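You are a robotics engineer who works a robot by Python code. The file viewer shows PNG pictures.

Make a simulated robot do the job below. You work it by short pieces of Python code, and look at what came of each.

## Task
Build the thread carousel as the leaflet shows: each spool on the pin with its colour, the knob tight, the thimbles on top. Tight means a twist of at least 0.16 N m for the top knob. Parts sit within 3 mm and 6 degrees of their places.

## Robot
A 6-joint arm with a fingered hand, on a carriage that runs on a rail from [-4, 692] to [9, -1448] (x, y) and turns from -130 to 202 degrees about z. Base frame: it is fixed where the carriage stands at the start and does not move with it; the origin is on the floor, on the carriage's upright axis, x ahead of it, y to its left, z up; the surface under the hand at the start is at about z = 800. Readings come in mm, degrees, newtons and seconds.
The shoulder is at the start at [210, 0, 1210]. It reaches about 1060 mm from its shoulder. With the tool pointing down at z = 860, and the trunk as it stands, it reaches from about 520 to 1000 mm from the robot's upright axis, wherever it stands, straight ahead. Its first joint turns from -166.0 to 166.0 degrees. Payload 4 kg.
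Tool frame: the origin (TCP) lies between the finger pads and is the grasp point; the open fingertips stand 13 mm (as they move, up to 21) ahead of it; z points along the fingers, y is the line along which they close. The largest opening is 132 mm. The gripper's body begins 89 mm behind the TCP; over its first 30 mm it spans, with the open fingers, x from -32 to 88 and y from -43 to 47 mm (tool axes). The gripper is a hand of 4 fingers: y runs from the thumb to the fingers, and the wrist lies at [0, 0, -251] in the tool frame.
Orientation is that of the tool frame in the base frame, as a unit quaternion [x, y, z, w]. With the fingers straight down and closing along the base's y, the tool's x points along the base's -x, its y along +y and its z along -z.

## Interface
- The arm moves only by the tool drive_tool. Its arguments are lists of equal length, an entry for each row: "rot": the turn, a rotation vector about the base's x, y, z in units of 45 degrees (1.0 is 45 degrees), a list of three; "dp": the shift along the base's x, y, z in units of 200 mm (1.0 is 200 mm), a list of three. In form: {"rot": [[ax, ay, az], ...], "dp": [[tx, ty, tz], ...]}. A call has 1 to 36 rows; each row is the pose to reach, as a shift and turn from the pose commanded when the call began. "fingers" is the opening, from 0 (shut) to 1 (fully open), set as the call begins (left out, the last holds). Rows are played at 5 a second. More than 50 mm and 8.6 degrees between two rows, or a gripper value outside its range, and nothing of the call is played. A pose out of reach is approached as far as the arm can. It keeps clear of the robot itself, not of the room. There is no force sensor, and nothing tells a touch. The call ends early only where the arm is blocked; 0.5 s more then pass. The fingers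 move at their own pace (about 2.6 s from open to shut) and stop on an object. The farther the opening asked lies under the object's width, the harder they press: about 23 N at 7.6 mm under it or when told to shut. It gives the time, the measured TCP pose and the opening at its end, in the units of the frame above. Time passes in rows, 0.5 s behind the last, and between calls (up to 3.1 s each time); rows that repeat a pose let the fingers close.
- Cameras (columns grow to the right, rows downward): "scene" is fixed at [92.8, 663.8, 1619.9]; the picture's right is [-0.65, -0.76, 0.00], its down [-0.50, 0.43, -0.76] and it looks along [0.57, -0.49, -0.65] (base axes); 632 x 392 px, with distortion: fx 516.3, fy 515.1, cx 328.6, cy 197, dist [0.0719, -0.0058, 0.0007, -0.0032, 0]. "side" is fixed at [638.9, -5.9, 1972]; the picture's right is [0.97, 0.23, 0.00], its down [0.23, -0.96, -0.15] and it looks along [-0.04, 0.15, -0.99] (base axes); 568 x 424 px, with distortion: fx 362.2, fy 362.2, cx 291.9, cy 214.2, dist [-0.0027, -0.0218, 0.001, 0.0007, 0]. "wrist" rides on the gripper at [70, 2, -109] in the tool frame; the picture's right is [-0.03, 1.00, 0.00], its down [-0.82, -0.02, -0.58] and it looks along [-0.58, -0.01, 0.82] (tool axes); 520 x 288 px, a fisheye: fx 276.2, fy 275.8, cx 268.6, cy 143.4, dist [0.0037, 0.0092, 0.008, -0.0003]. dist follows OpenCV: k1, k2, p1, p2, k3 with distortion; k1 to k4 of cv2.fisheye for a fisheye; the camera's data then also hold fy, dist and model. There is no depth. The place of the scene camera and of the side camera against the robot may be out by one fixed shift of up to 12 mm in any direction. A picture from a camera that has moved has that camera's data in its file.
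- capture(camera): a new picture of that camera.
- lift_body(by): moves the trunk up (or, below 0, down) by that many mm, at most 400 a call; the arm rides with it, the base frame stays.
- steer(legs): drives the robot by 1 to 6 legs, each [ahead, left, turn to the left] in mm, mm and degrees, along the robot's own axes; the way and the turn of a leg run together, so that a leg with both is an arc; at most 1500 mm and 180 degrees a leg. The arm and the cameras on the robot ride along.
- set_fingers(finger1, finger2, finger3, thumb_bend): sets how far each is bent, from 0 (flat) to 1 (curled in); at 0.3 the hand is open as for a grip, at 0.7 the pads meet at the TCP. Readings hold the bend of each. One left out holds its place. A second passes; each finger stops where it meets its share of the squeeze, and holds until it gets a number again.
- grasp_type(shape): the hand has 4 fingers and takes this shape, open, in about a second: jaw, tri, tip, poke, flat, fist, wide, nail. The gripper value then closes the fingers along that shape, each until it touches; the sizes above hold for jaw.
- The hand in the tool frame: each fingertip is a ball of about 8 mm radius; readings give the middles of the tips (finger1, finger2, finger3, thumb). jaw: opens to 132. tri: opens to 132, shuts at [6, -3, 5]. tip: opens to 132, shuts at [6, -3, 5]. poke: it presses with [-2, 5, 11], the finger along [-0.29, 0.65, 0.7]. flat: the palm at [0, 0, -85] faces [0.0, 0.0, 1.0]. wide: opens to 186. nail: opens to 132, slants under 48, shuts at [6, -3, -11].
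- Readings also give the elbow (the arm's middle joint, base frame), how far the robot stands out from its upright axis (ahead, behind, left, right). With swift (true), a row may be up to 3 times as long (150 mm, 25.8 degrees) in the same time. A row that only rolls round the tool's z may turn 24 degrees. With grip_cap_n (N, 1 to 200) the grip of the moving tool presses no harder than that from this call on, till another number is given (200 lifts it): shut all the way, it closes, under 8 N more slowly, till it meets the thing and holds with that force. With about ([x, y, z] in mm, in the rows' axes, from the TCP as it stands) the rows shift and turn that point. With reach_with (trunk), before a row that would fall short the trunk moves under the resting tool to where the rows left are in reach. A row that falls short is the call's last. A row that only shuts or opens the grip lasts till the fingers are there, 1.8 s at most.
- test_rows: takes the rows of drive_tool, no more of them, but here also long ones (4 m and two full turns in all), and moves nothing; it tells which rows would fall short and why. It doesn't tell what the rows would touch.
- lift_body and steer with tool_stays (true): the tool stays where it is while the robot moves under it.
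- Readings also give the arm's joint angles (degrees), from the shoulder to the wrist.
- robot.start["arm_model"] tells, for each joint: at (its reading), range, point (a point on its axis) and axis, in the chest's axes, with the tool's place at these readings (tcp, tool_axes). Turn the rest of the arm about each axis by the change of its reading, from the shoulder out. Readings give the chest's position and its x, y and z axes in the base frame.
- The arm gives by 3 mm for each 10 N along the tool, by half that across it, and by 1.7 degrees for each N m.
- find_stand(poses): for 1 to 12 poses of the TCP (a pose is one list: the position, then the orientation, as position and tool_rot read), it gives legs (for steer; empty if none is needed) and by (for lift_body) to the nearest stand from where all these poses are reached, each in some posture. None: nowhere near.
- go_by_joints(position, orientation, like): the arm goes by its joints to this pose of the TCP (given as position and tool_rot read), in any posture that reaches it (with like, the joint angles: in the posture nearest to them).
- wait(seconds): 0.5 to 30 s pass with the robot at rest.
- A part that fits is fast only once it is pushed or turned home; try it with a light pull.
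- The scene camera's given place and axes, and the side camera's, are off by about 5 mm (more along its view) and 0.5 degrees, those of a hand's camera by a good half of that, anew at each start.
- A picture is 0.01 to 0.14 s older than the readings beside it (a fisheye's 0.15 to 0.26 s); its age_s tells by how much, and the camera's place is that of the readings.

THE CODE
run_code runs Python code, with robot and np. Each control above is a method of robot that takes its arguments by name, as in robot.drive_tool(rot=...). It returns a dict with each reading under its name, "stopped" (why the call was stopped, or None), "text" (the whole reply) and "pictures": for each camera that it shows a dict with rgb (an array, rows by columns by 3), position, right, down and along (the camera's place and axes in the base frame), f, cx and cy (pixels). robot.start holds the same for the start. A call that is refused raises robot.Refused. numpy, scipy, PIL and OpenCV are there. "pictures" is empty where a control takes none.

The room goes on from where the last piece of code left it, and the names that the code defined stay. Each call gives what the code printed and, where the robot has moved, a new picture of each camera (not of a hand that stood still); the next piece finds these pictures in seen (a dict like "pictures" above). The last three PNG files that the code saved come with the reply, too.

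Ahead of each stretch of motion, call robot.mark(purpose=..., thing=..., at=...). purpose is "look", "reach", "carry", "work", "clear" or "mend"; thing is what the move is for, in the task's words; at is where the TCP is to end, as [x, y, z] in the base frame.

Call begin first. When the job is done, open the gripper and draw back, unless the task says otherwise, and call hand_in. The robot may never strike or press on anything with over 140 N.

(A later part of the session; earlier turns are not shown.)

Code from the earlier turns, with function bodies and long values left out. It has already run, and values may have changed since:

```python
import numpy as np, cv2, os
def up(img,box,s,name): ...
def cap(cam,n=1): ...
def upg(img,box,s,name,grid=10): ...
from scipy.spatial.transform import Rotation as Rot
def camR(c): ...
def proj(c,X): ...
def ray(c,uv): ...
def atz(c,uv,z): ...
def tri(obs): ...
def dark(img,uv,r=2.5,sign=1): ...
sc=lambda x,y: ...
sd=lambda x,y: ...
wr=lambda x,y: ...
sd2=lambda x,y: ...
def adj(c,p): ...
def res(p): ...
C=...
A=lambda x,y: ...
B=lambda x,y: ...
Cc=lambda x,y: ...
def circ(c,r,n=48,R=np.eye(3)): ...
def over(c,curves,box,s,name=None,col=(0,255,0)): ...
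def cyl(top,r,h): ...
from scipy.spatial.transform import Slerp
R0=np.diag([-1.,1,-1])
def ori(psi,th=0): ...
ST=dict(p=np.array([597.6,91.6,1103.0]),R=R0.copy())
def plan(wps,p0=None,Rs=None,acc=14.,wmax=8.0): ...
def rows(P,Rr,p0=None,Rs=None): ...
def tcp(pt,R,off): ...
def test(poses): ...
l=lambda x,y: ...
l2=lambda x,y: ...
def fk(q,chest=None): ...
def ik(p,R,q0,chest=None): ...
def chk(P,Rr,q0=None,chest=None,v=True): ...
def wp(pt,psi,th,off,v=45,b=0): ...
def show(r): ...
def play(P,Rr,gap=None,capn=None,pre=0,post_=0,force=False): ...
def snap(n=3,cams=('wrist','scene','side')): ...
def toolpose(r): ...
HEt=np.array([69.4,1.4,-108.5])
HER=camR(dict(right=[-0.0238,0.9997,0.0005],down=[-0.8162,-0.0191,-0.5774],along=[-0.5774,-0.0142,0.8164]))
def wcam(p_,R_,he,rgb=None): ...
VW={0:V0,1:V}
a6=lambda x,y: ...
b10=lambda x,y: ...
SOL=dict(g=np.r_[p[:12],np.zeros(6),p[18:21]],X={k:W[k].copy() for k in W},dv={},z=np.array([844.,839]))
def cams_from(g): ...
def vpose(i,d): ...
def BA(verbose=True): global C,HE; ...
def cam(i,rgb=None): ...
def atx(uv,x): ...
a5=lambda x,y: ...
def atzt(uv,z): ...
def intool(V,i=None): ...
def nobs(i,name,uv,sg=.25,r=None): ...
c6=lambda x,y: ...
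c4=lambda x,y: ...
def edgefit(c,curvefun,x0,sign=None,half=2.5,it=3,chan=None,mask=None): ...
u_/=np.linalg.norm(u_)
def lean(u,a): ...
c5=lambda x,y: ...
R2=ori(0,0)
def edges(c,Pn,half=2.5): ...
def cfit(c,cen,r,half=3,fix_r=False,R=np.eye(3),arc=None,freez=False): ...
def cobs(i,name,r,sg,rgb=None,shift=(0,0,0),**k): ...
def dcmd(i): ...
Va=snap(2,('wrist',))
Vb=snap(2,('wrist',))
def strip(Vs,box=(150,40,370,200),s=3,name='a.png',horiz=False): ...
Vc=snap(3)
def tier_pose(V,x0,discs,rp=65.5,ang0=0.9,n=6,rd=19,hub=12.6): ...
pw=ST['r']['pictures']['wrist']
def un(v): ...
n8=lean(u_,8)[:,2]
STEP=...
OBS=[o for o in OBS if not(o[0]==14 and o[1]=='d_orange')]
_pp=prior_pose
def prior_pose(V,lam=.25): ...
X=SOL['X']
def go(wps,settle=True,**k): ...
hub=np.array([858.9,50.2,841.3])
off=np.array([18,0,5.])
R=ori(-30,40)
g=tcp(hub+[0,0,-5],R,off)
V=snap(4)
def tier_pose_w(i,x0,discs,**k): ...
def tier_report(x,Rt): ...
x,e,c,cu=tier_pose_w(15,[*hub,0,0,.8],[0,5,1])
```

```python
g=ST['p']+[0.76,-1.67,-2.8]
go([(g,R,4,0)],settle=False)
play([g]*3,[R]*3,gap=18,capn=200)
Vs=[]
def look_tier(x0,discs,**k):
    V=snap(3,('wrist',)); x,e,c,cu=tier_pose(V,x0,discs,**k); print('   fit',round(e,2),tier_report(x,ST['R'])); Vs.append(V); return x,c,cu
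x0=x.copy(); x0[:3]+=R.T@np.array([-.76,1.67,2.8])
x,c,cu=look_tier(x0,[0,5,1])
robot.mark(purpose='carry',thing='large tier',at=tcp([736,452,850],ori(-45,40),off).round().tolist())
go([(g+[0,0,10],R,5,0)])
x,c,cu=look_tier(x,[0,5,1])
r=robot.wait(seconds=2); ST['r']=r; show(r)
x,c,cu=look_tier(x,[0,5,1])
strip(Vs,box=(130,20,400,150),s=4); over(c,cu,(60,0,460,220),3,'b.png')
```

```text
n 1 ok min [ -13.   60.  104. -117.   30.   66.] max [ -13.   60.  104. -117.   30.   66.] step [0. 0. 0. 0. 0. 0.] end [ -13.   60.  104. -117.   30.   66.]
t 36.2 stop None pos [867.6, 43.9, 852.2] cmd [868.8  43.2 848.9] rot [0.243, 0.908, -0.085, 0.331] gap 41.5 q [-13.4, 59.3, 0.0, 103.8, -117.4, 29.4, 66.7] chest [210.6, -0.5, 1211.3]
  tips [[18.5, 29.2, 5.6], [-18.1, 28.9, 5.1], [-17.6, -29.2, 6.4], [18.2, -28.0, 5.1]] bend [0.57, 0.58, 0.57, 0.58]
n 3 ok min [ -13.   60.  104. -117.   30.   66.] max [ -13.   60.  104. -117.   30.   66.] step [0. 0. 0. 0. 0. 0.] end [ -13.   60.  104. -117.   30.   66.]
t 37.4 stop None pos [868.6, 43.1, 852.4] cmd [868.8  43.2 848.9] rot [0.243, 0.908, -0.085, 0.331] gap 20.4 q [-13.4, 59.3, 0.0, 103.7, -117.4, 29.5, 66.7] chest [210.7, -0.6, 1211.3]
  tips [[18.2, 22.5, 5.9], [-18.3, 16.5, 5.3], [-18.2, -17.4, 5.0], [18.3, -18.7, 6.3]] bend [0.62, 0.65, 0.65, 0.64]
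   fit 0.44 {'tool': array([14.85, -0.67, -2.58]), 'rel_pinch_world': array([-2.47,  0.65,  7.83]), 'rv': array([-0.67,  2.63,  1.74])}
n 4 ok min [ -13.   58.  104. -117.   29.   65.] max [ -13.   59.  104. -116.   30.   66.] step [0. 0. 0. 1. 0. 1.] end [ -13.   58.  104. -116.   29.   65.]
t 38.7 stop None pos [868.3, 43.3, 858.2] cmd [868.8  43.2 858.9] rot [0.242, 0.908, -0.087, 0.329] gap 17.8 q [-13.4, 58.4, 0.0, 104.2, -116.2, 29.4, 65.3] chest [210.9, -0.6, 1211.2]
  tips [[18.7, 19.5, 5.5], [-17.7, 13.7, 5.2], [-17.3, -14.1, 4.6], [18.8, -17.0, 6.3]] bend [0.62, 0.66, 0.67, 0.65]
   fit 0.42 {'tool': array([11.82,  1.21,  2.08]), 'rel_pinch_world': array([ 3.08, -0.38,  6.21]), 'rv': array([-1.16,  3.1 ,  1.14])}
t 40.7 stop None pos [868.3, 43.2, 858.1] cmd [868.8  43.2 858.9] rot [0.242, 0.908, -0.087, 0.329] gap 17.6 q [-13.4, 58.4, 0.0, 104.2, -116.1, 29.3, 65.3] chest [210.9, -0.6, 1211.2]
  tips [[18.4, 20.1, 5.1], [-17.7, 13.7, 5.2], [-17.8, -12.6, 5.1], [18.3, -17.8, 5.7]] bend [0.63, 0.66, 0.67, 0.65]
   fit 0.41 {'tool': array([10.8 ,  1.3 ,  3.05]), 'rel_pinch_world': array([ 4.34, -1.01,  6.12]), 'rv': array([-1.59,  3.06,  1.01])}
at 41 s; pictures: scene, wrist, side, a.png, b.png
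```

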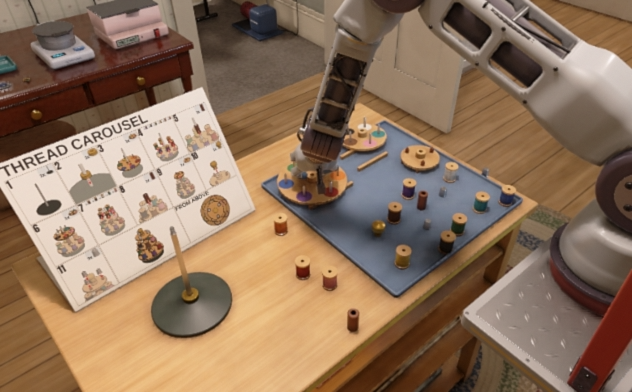

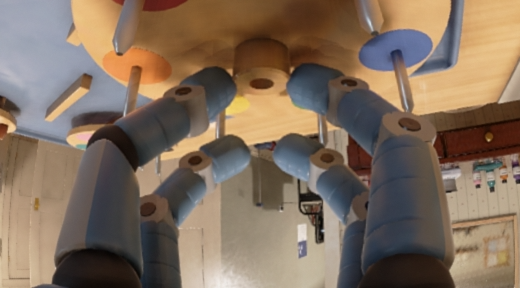

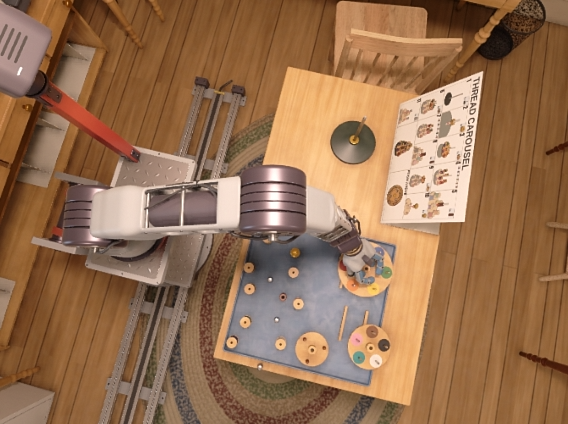

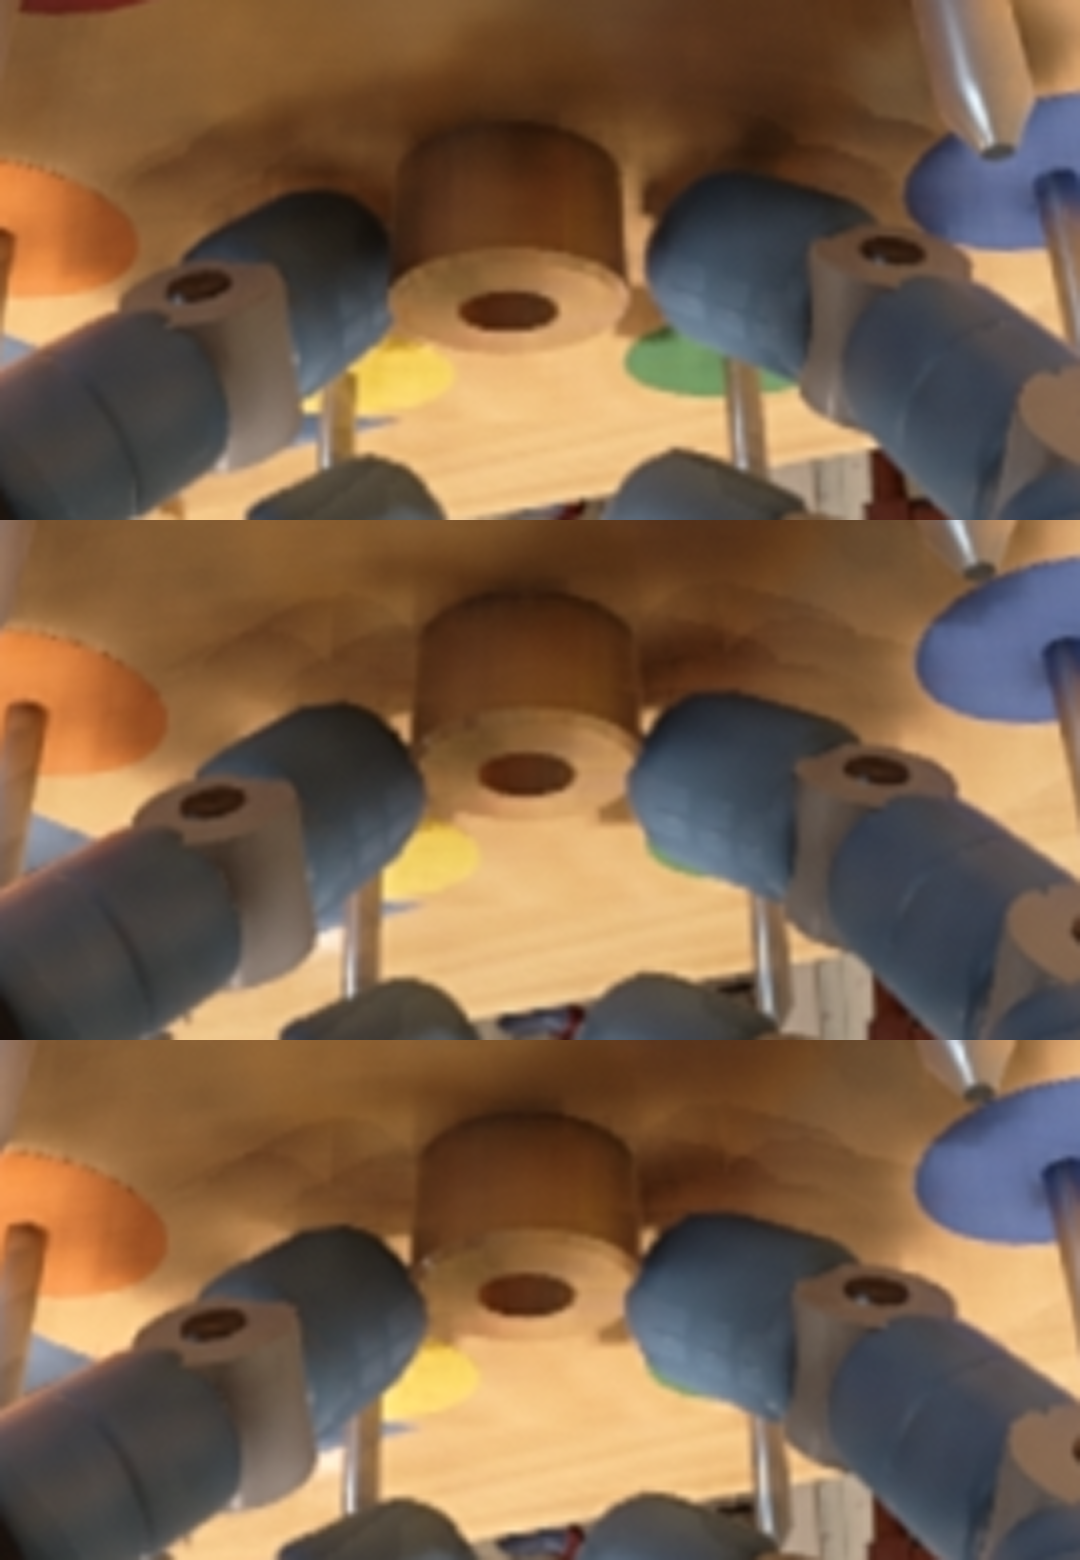

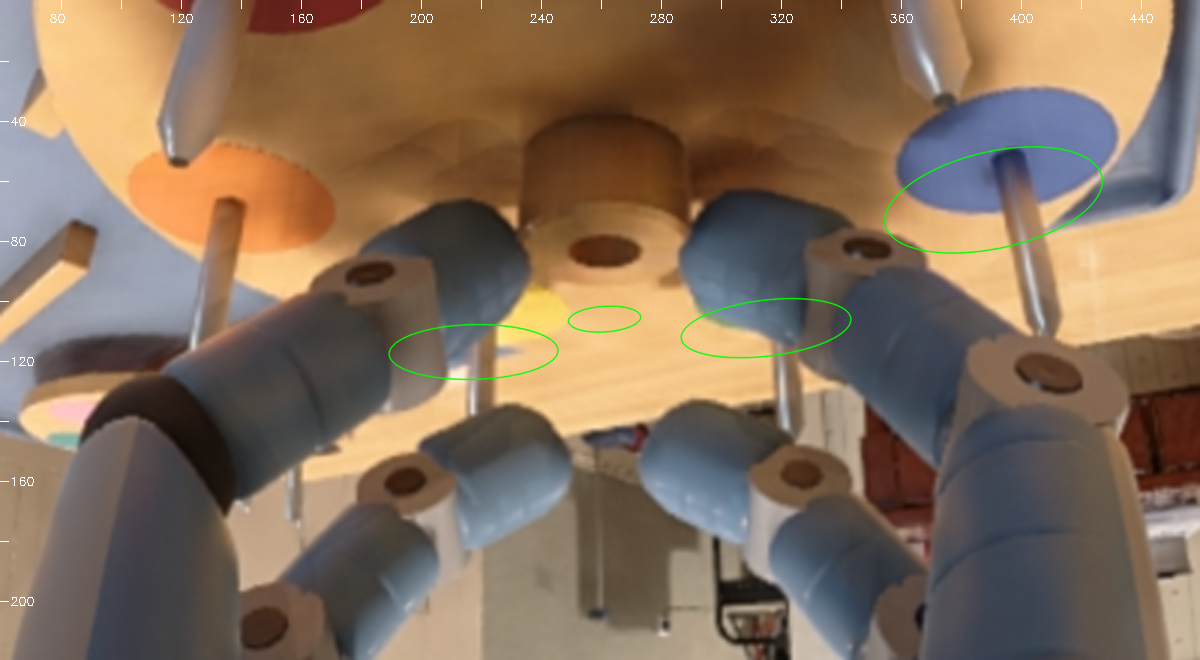

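```python
hub=np.array([859.7,50.3,841.3])
R=ori(-30,0); g=tcp(hub,R,[18,0,0]); g[2]=839.7
robot.mark(purpose='mend',thing='large tier',at=g.round().tolist())
go([(tcp(hub+[0,0,9],ST['R'],off),ST['R'],8,5),(g+[0,0,20],R,40,14),(g,R,10,0)],gap=40)
V=snap(4); VW[16]=V
x,e,c,cu=tier_pose_w(16,[*hub,0,0,1.],[0,2,3,4,5]); print(e,tier_report(x,R))
over(c,cu+[off[None],(off+[0,28,0])[None],(off-[0,28,0])[None]],(60,0,460,220),4,'a.png')
```

```text
n 11 ok min [ -14.   57.   77. -114.   17.  -56.] max [ -4.  64. 104.   0.  39.  63.] step [ 2.  2.  5. 32.  7. 33.] end [ -4.  64.  77.   0.  39. -56.]
t 43.5 stop None pos [875.1, 41.9, 840.1] cmd [875.3  41.3 839.7] rot [0.258, 0.966, 0.001, 0.0] gap 39.0 q [-3.5, 63.9, 0.0, 77.4, 0.2, 38.5, -56.7] chest [211.0, -0.6, 1211.2]
  tips [[17.5, 28.2, 5.1], [-18.4, 26.9, 4.5], [-17.9, -28.8, 5.7], [18.0, -28.1, 4.3]] bend [0.58, 0.58, 0.58, 0.58]
0.19767413961919322 {'tool': array([18.07,  0.49, -0.85]), 'rel_pinch_world': array([0.18, 0.46, 5.85]), 'rv': array([-0.22,  0.11,  2.65])}
at 43 s; pictures: scene, wrist, side, a.png
```

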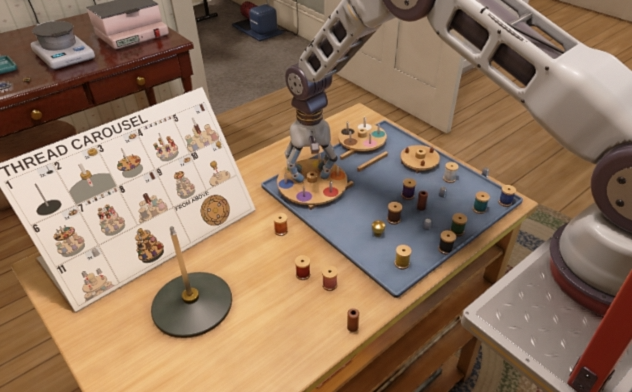

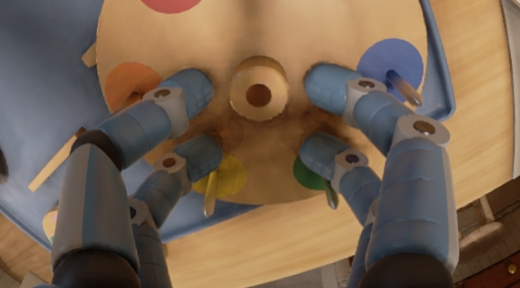

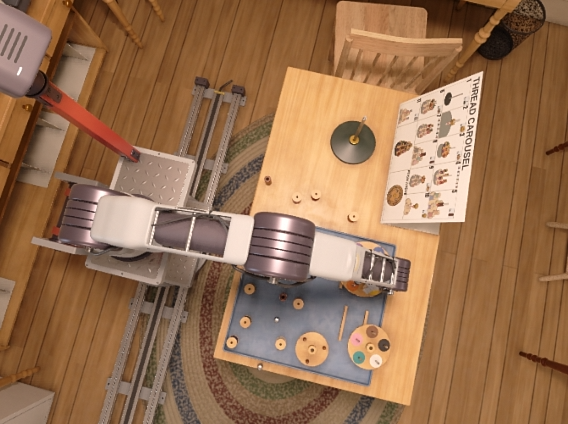

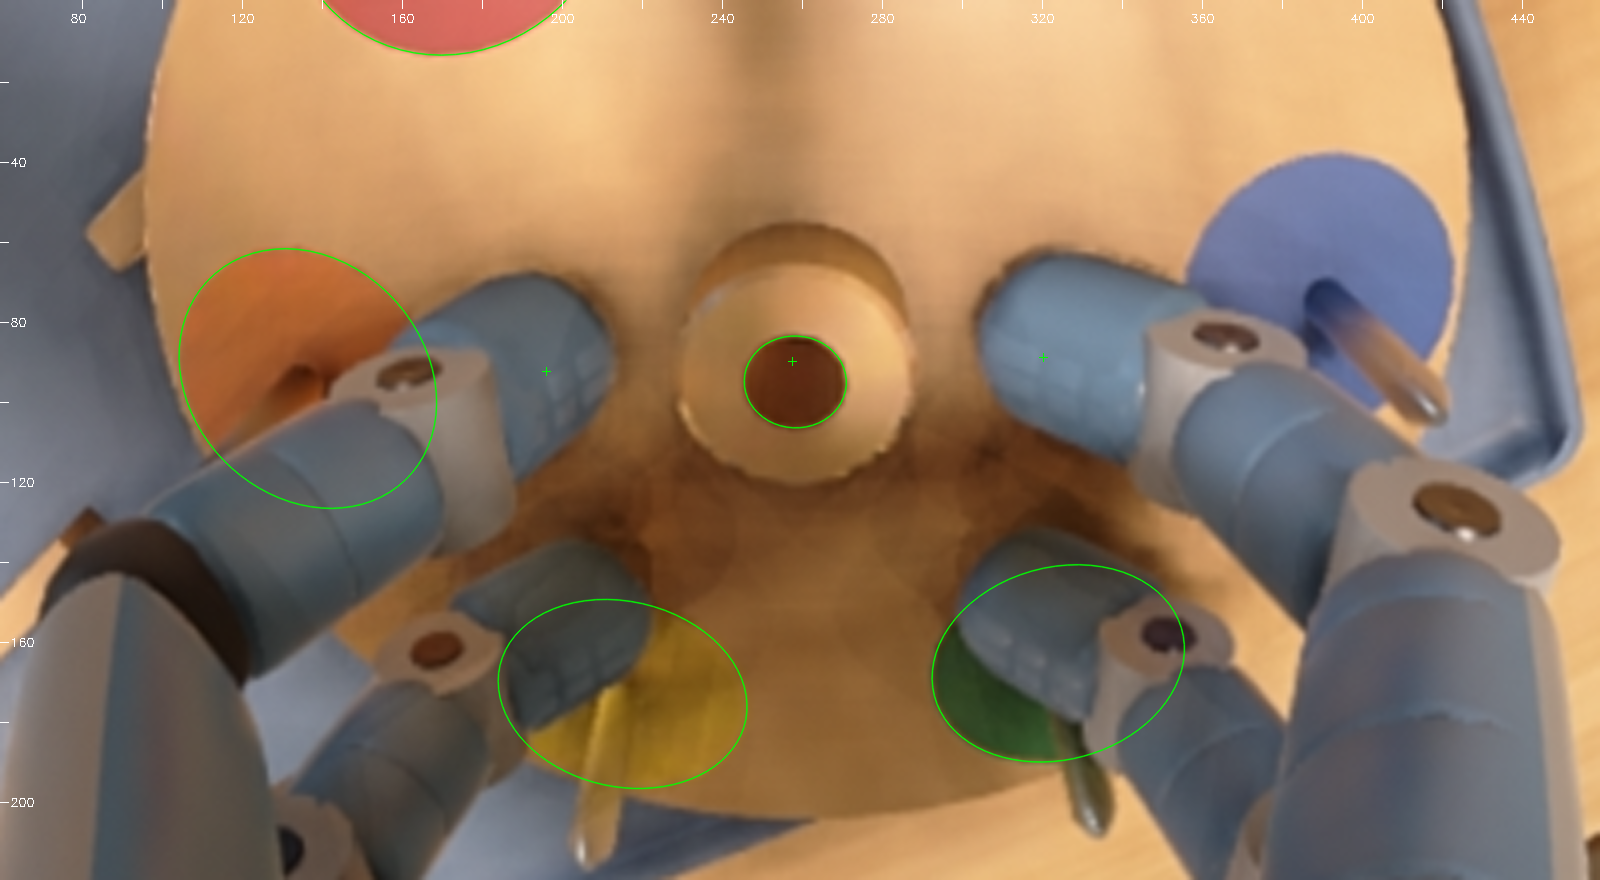

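```python
Vs=[]
play([ST['p']]*5,[R]*5,gap=18)
x,c,cu=look_tier(x,[0,1,3,4,5])
robot.mark(purpose='carry',thing='large tier',at=[751,443,935])
go([(g+[0,0,12],R,6,0)])
x,c,cu=look_tier(x,[0,1,3,4,5])
r=robot.wait(seconds=1.5); ST['r']=r; show(r)
x,c,cu=look_tier(x,[0,1,3,4,5])
strip(Vs,box=(130,20,400,150),s=4); over(c,cu,(60,0,460,220),3,'b.png')
```

```text
n 5 ok min [ -4.  64.  77.   0.  39. -56.] max [ -4.  64.  77.   0.  39. -56.] step [0. 0. 0. 0. 0. 0.] end [ -4.  64.  77.   0.  39. -56.]
t 45.6 stop None pos [875.0, 41.9, 840.0] cmd [875.3  41.3 839.7] rot [0.258, 0.966, 0.001, 0.0] gap 19.4 q [-3.6, 63.9, 0.0, 77.4, 0.2, 38.5, -56.7] chest [210.9, -0.6, 1211.2]
  tips [[18.1, 17.7, 5.0], [-18.2, 14.1, 3.4], [-18.5, -14.2, 4.2], [17.7, -17.6, 4.4]] bend [0.64, 0.67, 0.66, 0.64]
   fit 0.12 {'tool': array([17.43,  0.09, -0.86]), 'rel_pinch_world': array([ 0.54, -0.21,  5.86]), 'rv': array([-0.19,  0.09,  3.42])}
n 4 ok min [ -4.  63.  77.   0.  39. -56.] max [ -4.  64.  77.   0.  40. -56.] step [0. 0. 0. 0. 1. 0.] end [ -4.  63.  77.   0.  40. -56.]
t 47.0 stop None pos [875.0, 41.0, 852.1] cmd [875.3  41.3 851.7] rot [0.258, 0.966, 0.001, 0.001] gap 19.1 q [-3.5, 62.8, 0.0, 77.8, 0.1, 39.2, -56.7] chest [211.0, -0.6, 1211.2]
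  tips [[18.1, 17.7, 5.0], [-17.5, 10.8, 2.5], [-17.9, -11.7, 3.0], [17.7, -17.6, 4.4]] bend [0.64, 0.69, 0.69, 0.64]
   fit 0.14 {'tool': array([17.07, -0.02,  0.08]), 'rel_pinch_world': array([ 0.79, -0.48,  4.92]), 'rv': array([1.11, 2.55, 3.66])}
t 48.5 stop None pos [875.8, 41.5, 853.3] cmd [875.3  41.3 851.7] rot [0.258, 0.966, 0.001, 0.001] gap 17.3 q [-3.5, 62.8, 0.0, 77.8, 0.2, 39.3, -56.8] chest [210.9, -0.6, 1211.2]
  tips [[18.3, 16.3, 4.8], [-18.4, 15.7, 5.4], [-17.7, -16.3, 4.9], [17.6, -17.5, 5.2]] bend [0.65, 0.65, 0.65, 0.65]
   fit 0.49 {'tool': array([17.39, -1.23,  0.76]), 'rel_pinch_world': array([-0.09, -1.37,  4.24]), 'rv': array([2.48, 3.96, 3.29])}
at 48 s; pictures: scene, wrist, side, a.png, b.png
```

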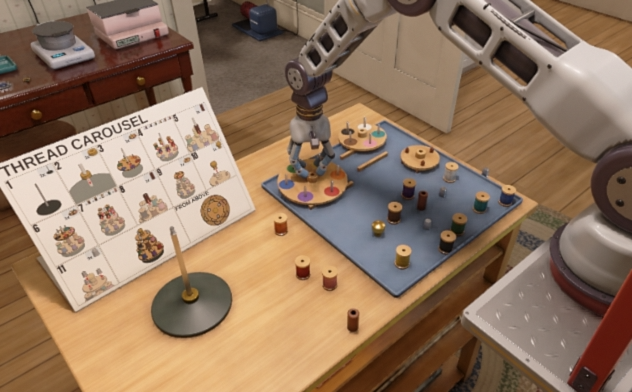

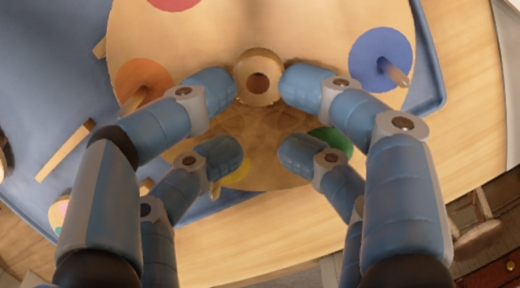

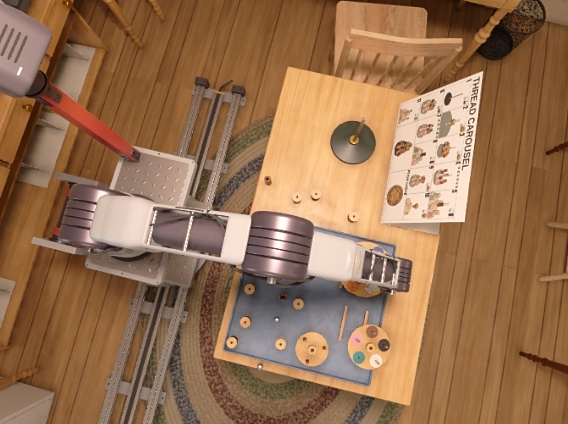

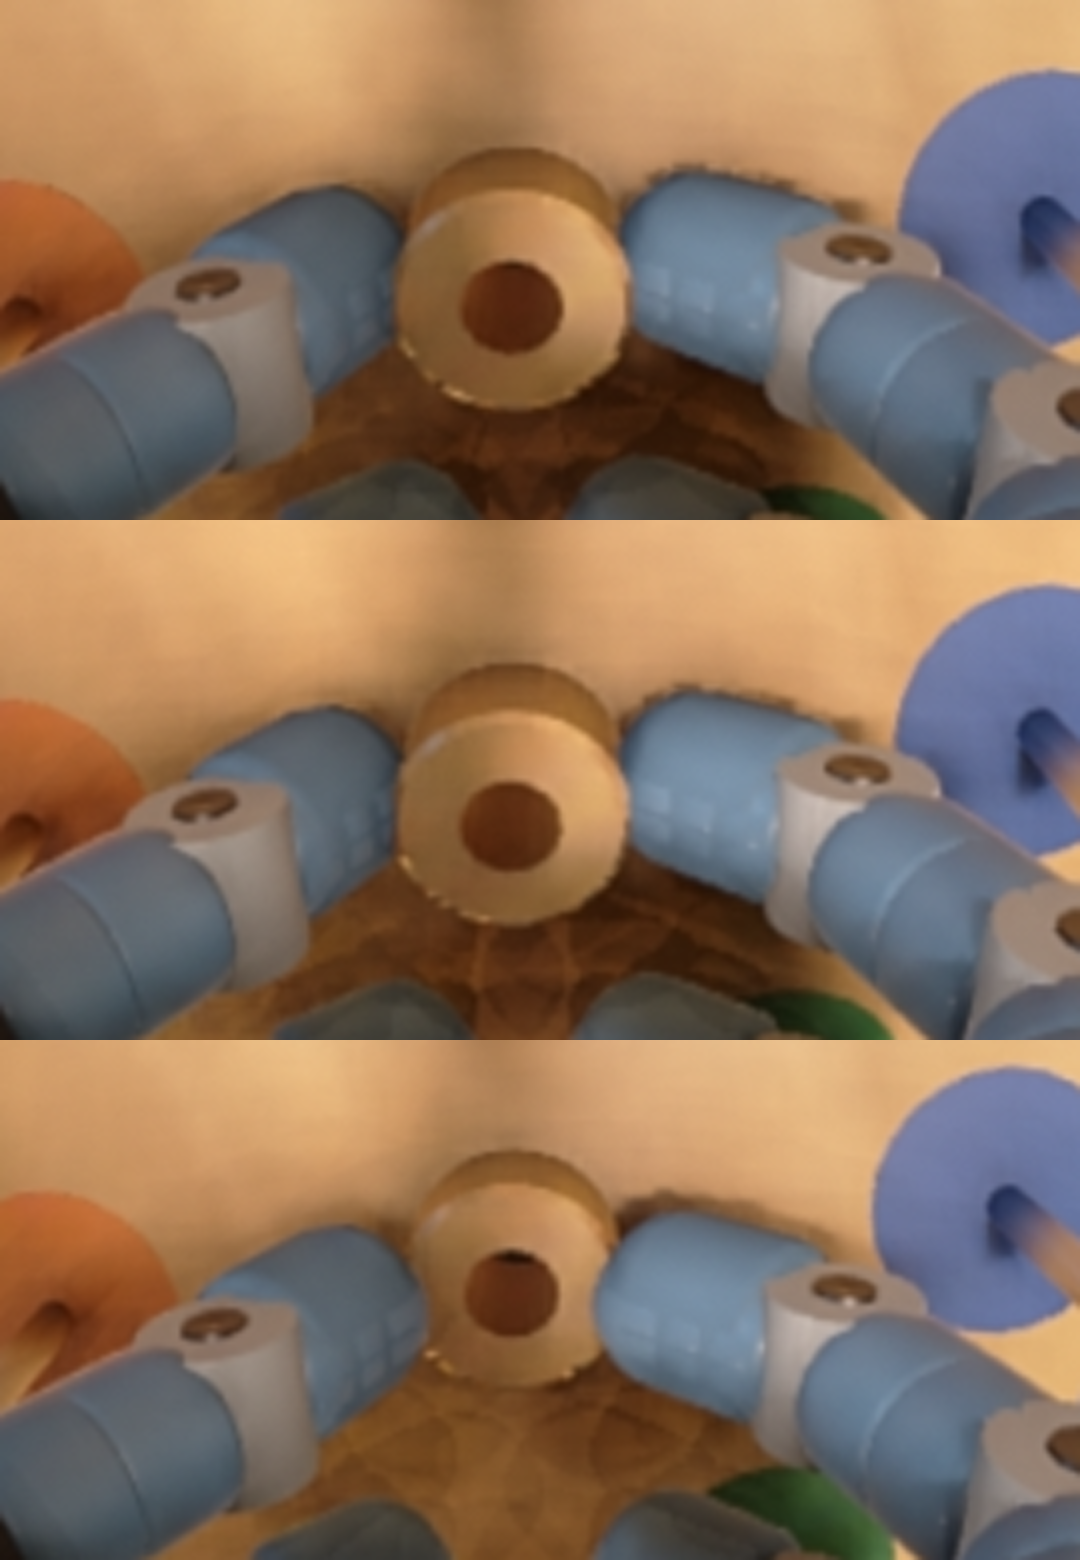

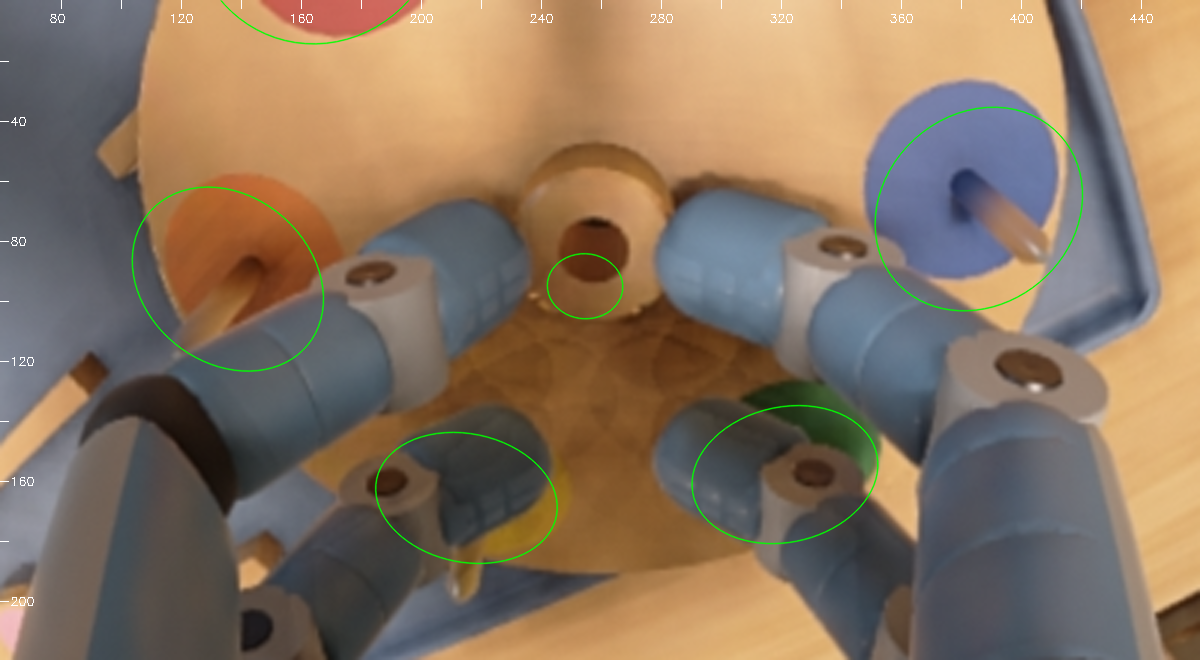

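```python
x3,e,c,cu=tier_pose(Vs[2],[18,0.1,11.5,*np.degrees(Rot.from_matrix(R.T@Rot.from_euler('z',3.5,degrees=True).as_matrix()@R0.T).as_rotvec())],[0,1,3,4,5]); print(e,tier_report(x3,R))
hub=ST['p']+R@x3[:3]; print(hub)
for nm,uv,z in [('tray +x rim a',sd(1290,500),813),('tray +x rim b',sd(1230,800),813),('tray +y rim',sd(1000,208),813),('dowel end',sd(950,583),817)]: print(nm,atz(C['side'],uv,z))
R=ori(-90,0)
robot.mark(purpose='mend',thing='large tier',at=[*hub[:2].round().tolist(),805])
go([(ST['p']+[0,0,26],ST['R'],25,14),(np.r_[hub[:2],884],R,45,0)],gap=132,settle=False)
r=robot.grasp_type(shape='wide'); ST['r']=r; show(r)
V=snap(3); VW[17]=V
x,e,c,cu=tier_pose_w(17,[*hub,0,0,3.5],[0,1,2,3,4,5]); print(e,tier_report(x,R))
over(c,cu,(0,0,520,288),3,'a.png'); upg(V['scene']['rgb'],(240,60,400,230),7,'b.png')
```

```text
0.15167743056886854 {'tool': array([18.59, -0.21, 11.26]), 'rel_pinch_world': array([-0.62,  0.11, -6.26]), 'rv': array([-0.08,  0.27,  4.74])}
[859.08  50.41 840.44]
tray +x rim a [939.72  45.14 813.  ]
tray +x rim b [939.63 -89.62 813.  ]
tray +y rim [784.62 143.16 813.  ]
dowel end [798.19 -26.76 817.  ]
n 11 ok min [ -4.  58.  78.   0.  39. -56.] max [-4. 62. 83.  0. 41.  4.] step [0. 2. 1. 0. 1. 8.] end [-4. 58. 83.  0. 39.  4.]
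t 51.1 stop None pos [858.8, 50.0, 884.7] cmd [859.1  50.4 884. ] rot [0.706, 0.708, 0.0, -0.001] gap 131.6 q [-4.4, 58.1, 0.0, 82.5, 0.2, 39.4, 4.2] chest [210.9, -0.6, 1211.2]
  tips [[17.2, 73.8, 5.3], [-18.0, 74.3, 4.5], [-17.7, -74.3, 4.4], [18.1, -75.0, 5.2]] bend [0.3, 0.3, 0.3, 0.3]
t 52.0 stop None pos [858.8, 50.1, 884.8] cmd [859.1  50.4 884. ] rot [0.706, 0.708, 0.001, -0.001] gap 185.2 q [-4.4, 58.1, 0.0, 82.5, 0.2, 39.4, 4.1] chest [210.9, -0.6, 1211.2]
  tips [[17.3, 102.6, -11.8], [-17.7, 99.5, -11.6], [-17.9, -103.0, -12.5], [19.0, -100.3, -13.5]] bend [0.03, 0.04, 0.03, 0.0]
0.10090332592712892 {'tool': array([-0.12, -0.09, 43.42]), 'rel_pinch_world': array([ -0.09, -18.12, -38.42]), 'rv': array([-0.19,  0.03,  4.67])}
at 52 s; pictures: scene, wrist, side, a.png, b.png
```

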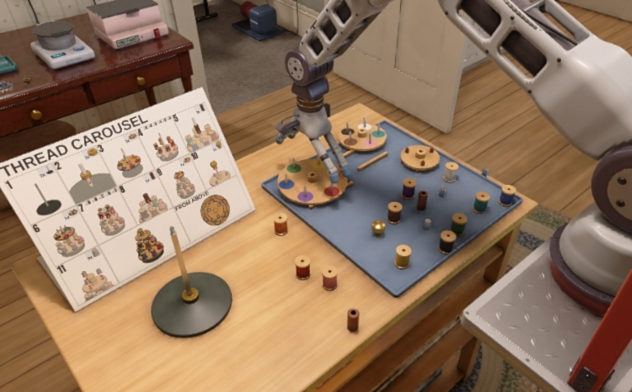

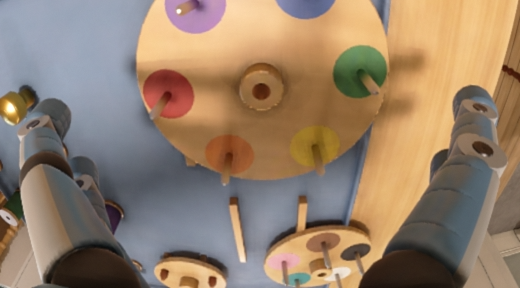

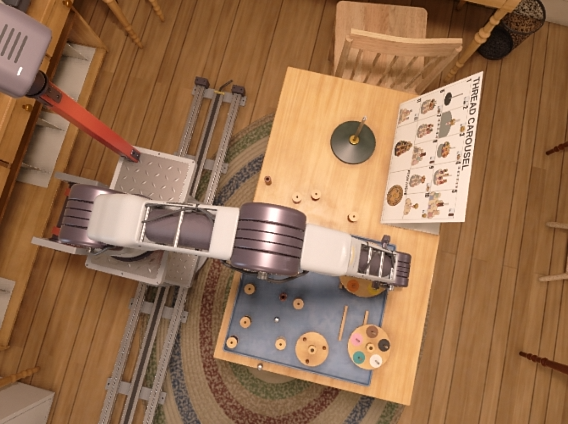

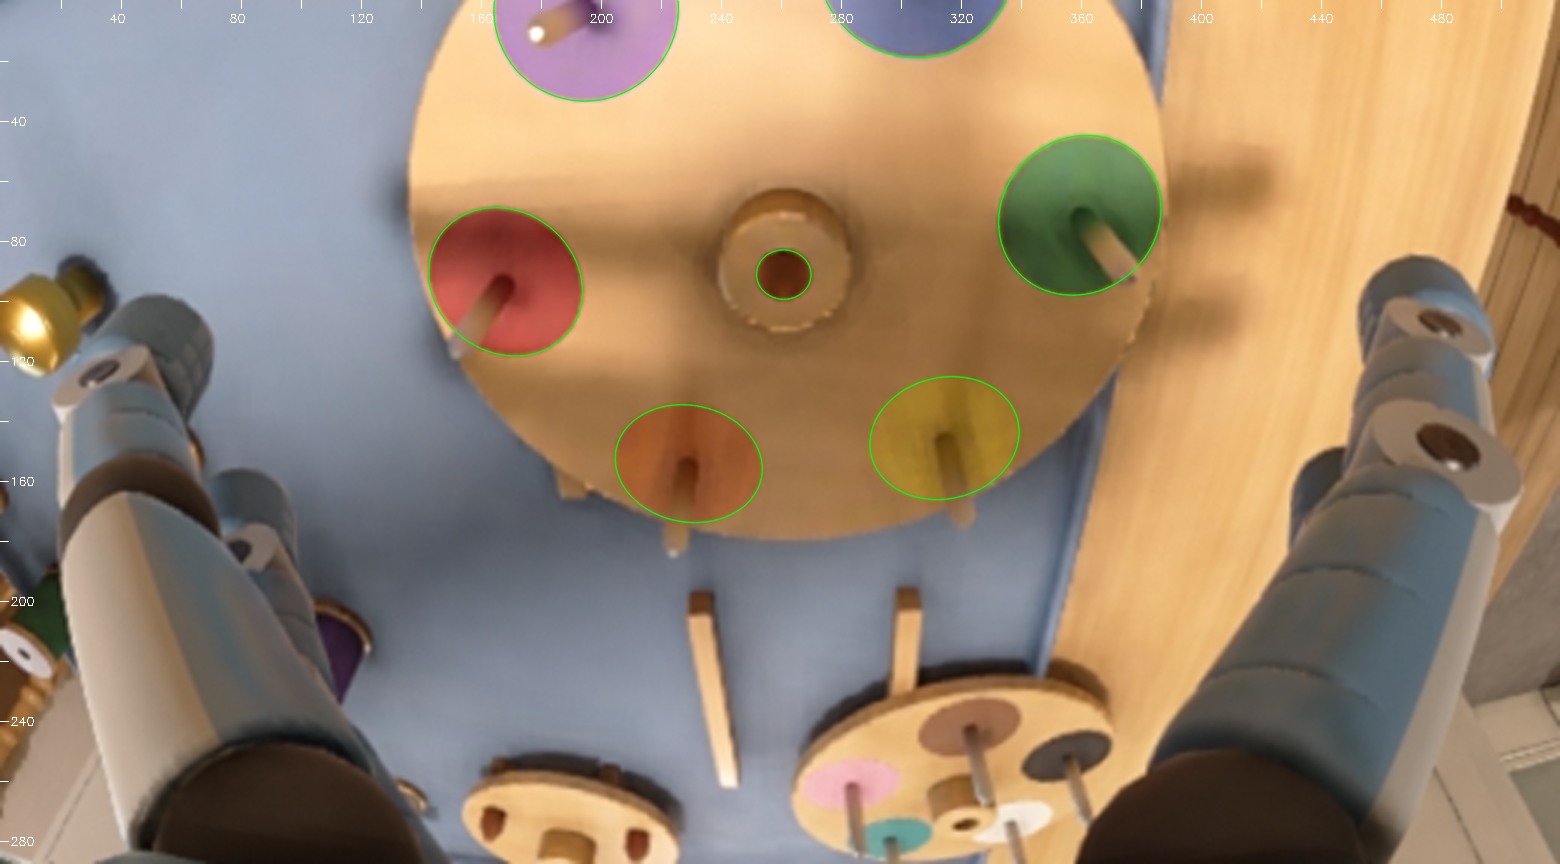

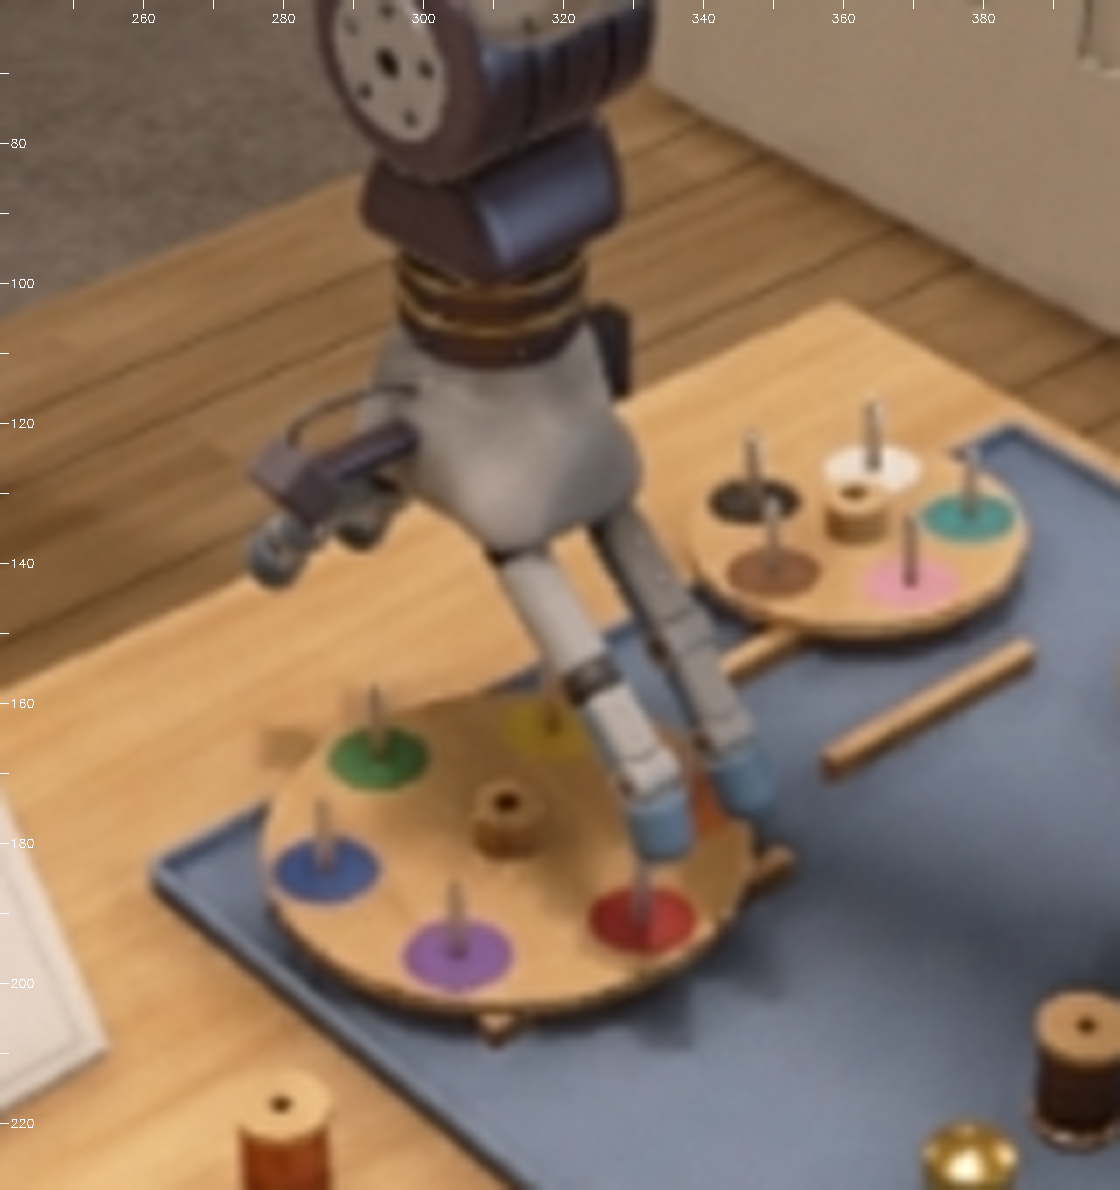

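```python
cT=wcam(np.zeros(3),np.eye(3),HE)
for n_,uv,xx in [('f1d',wr(1440,323),27.5),('f1m',wr(1449,447),27.5),('thd',wr(99,375),27.5),('f3d',wr(238,551),-8.5)]: print(n_,atx(uv,xx))
for n_,uv,xx in [('jaw open f1d',wr(1294,275),27.5),('f1m',wr(1350,405),27.5),('gap19 f1d',(130+858/4,20+249/4),27.5)]: print(n_,atx(uv,xx))
c=dict(cT,rgb=V['wrist']['rgb'])
print(cfit(c,[-.1,-.1,59.4],86,arc=lambda uv:uv[:,1]>20))
print(cfit(c,[-.1,-.1,43.4],13,half=2))
print(cfit(dict(cT,rgb=VW[16]['wrist']['rgb']),[18.07,.49,-.85],13,half=2))
```

```text
f1d [ 27.5   88.42 -28.05]
f1m [ 27.5   68.57 -54.77]
thd [ 27.5  -91.27 -33.06]
f3d [ -8.5  -85.83 -28.49]
jaw open f1d [ 27.5   70.82 -15.56]
f1m [ 27.5   60.04 -47.14]
gap19 f1d [27.5  34.55 -9.62]
(array([-0.08, -0.15, 59.4 ]), np.float64(85.80546104934503), np.float64(0.12563647934641706), np.float64(0.6391752577319587))
(array([ 0.2 , -0.09, 43.4 ]), np.float64(13.129317928786518), np.float64(0.20045876490047182), np.float64(1.0))
(array([18.62,  0.44, -0.85]), np.float64(12.91228461143051), np.float64(0.2531530053605461), np.float64(1.0))
at 52 s; pictures: none, as the robot has not moved
```

```python
hub=ST['p']+ST['R']@x[:3]; hub[2]=840.6
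R=ori(-85.3,0); g=np.r_[hub[:2],812.0]
go([(g+[0,0,30],R,25,10),(g,R,12,0)])
Vs=[]
xr=np.r_[0,0,-28.6,np.degrees(Rot.from_matrix(R.T@Rot.from_euler('z',4.7,degrees=True).as_matrix()@R0.T).as_rotvec())]
x,c,cu=look_tier(xr,[0,3,4,5])
r=robot.drive_tool(**rows([g]*4,[R]*4),fingers=0.0,grip_cap_n=12); ST['r']=r; show(r)
x,c,cu=look_tier(x,[0,3,4,5])
strip(Vs,box=(0,0,520,288),s=2)
```

```text
n 7 ok min [-4. 59. 80.  0. 35. -0.] max [-4. 66. 82.  0. 39.  3.] step [0. 2. 1. 0. 1. 2.] end [-4. 66. 80.  0. 35. -0.]
t 53.9 stop None pos [858.6, 50.1, 811.6] cmd [859.   50.3 812. ] rot [0.68, 0.734, 0.0, -0.001] gap 185.2 q [-4.3, 65.7, 0.0, 79.3, 0.2, 35.0, -0.2] chest [210.9, -0.6, 1211.2]
  tips [[17.6, 102.5, -12.9], [-17.9, 102.9, -12.1], [-18.4, -101.0, -11.6], [19.0, -100.3, -13.5]] bend [0.02, 0.01, 0.03, 0.0]
   fit 0.11 {'tool': array([  0.62,   0.1 , -30.25]), 'rel_pinch_world': array([  1.52, -17.31,  35.25]), 'rv': array([-0.16, -0.14,  5.15])}
t 55.6 stop None pos [860.3, 49.0, 812.5] cmd [859.   50.3 812. ] rot [0.678, 0.735, 0.001, 0.0] gap 168.4 q [-4.4, 65.6, 0.0, 79.4, 0.1, 34.9, -0.4] chest [211.0, -0.6, 1211.2]
  tips [[17.2, 91.1, -6.6], [-18.0, 90.5, -6.0], [-18.1, -90.0, -5.9], [17.9, -89.6, -5.9]] bend [0.14, 0.14, 0.15, 0.03]
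   fit 0.12 {'tool': array([  0.31,   0.2 , -28.86]), 'rel_pinch_world': array([  1.65, -17.61,  33.86]), 'rv': array([-0.14,  0.02,  5.  ])}
at 56 s; pictures: scene, wrist, side, a.png
```

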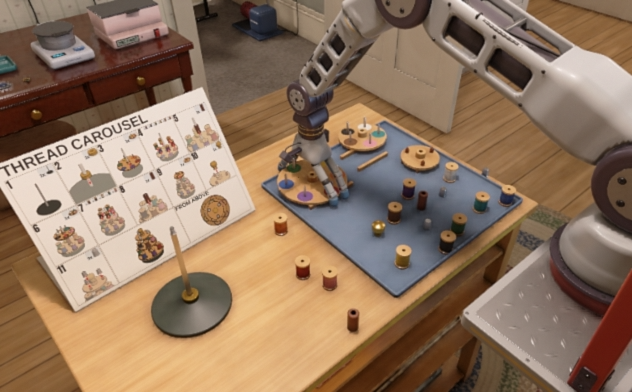

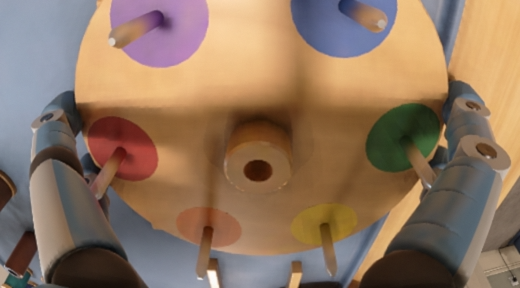

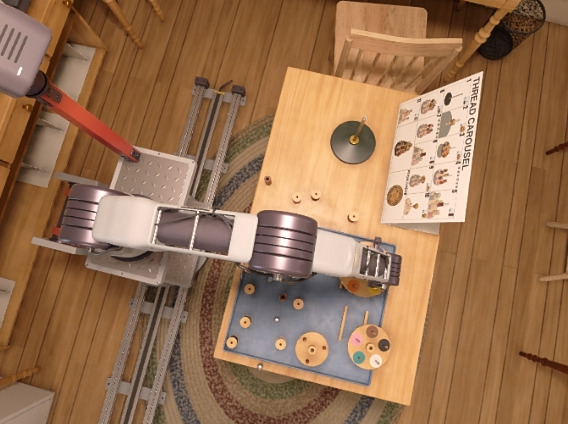

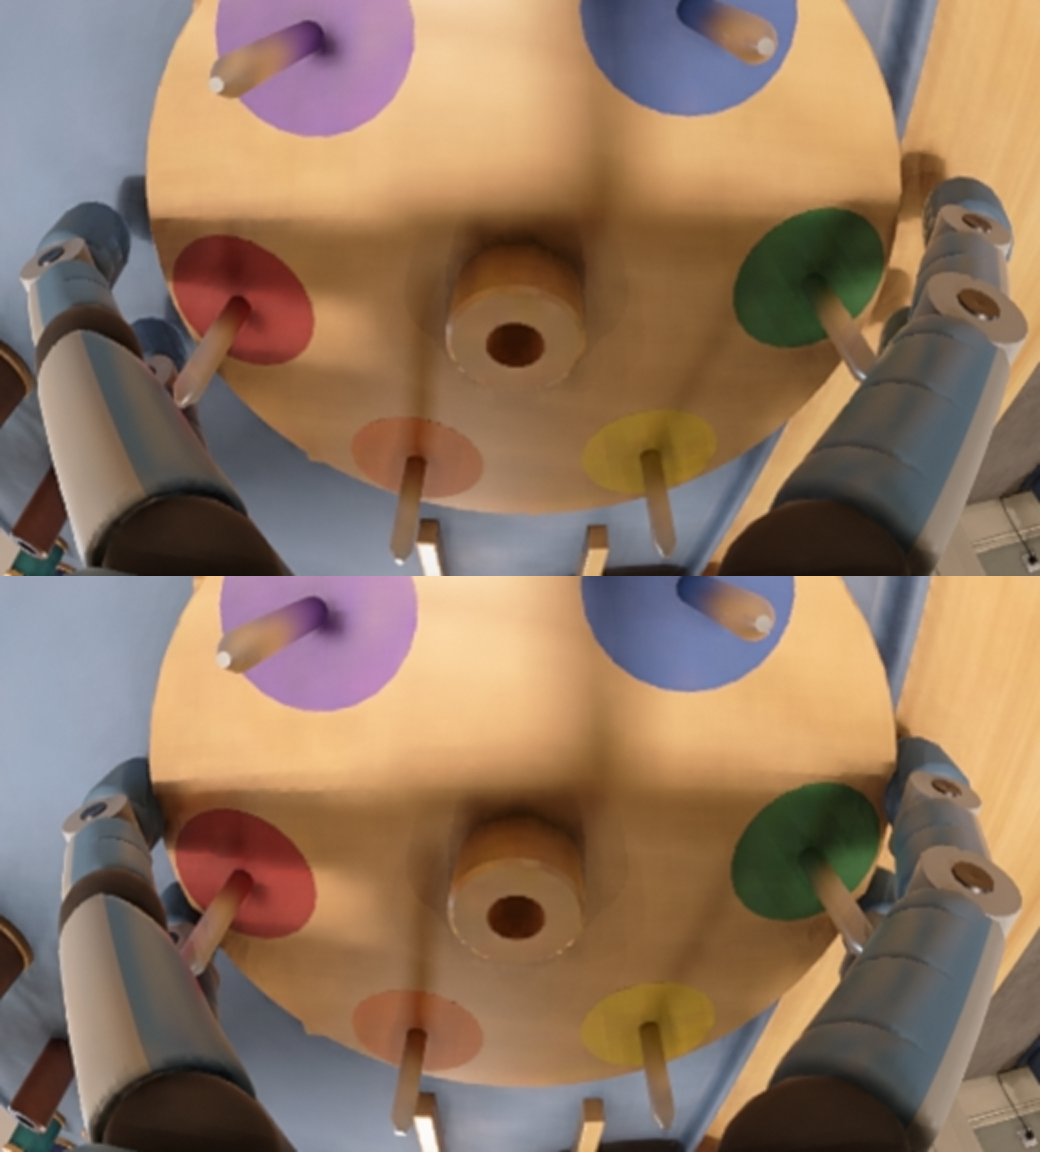

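```python
robot.mark(purpose='carry',thing='large tier',at=[736,452,932])
go([(g+[0,0,13],R,6,0)])
x,c,cu=look_tier(x,[0,3,4,5])
r=robot.wait(seconds=1.0); ST['r']=r; show(r)
x,c,cu=look_tier(x,[0,3,4,5])
over(c,cu,(0,0,520,288),3,'a.png')
```

```text
n 4 ok min [-4. 64. 80.  0. 35. -0.] max [-4. 65. 80.  0. 36. -0.] step [0. 1. 0. 0. 0. 0.] end [-4. 64. 80.  0. 36. -0.]
t 56.8 stop None pos [859.0, 51.3, 826.1] cmd [859.   50.3 825. ] rot [0.676, 0.737, 0.001, -0.001] gap 168.1 q [-4.5, 64.2, 0.0, 80.3, 0.2, 35.5, -0.5] chest [210.9, -0.6, 1211.2]
  tips [[18.6, 89.6, -5.2], [-18.4, 89.7, -6.3], [-18.1, -90.0, -5.9], [17.9, -89.6, -5.9]] bend [0.15, 0.15, 0.15, 0.03]
   fit 0.13 {'tool': array([  0.24,  -0.24, -28.55]), 'rel_pinch_world': array([  1.21, -17.72,  33.55]), 'rv': array([-0.05,  0.04,  5.02])}
t 57.8 stop None pos [859.0, 51.3, 826.0] cmd [859.   50.3 825. ] rot [0.676, 0.737, 0.001, -0.001] gap 168.1 q [-4.5, 64.2, 0.0, 80.2, 0.2, 35.5, -0.5] chest [211.0, -0.6, 1211.2]
  tips [[18.6, 89.6, -5.2], [-18.4, 89.7, -6.3], [-18.1, -90.0, -5.9], [17.9, -89.6, -5.9]] bend [0.15, 0.15, 0.15, 0.03]
   fit 0.13 {'tool': array([  0.25,  -0.25, -28.55]), 'rel_pinch_world': array([  1.2 , -17.71,  33.55]), 'rv': array([-0.07,  0.03,  5.03])}
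at 58 s; pictures: scene, wrist, side, a.png
```

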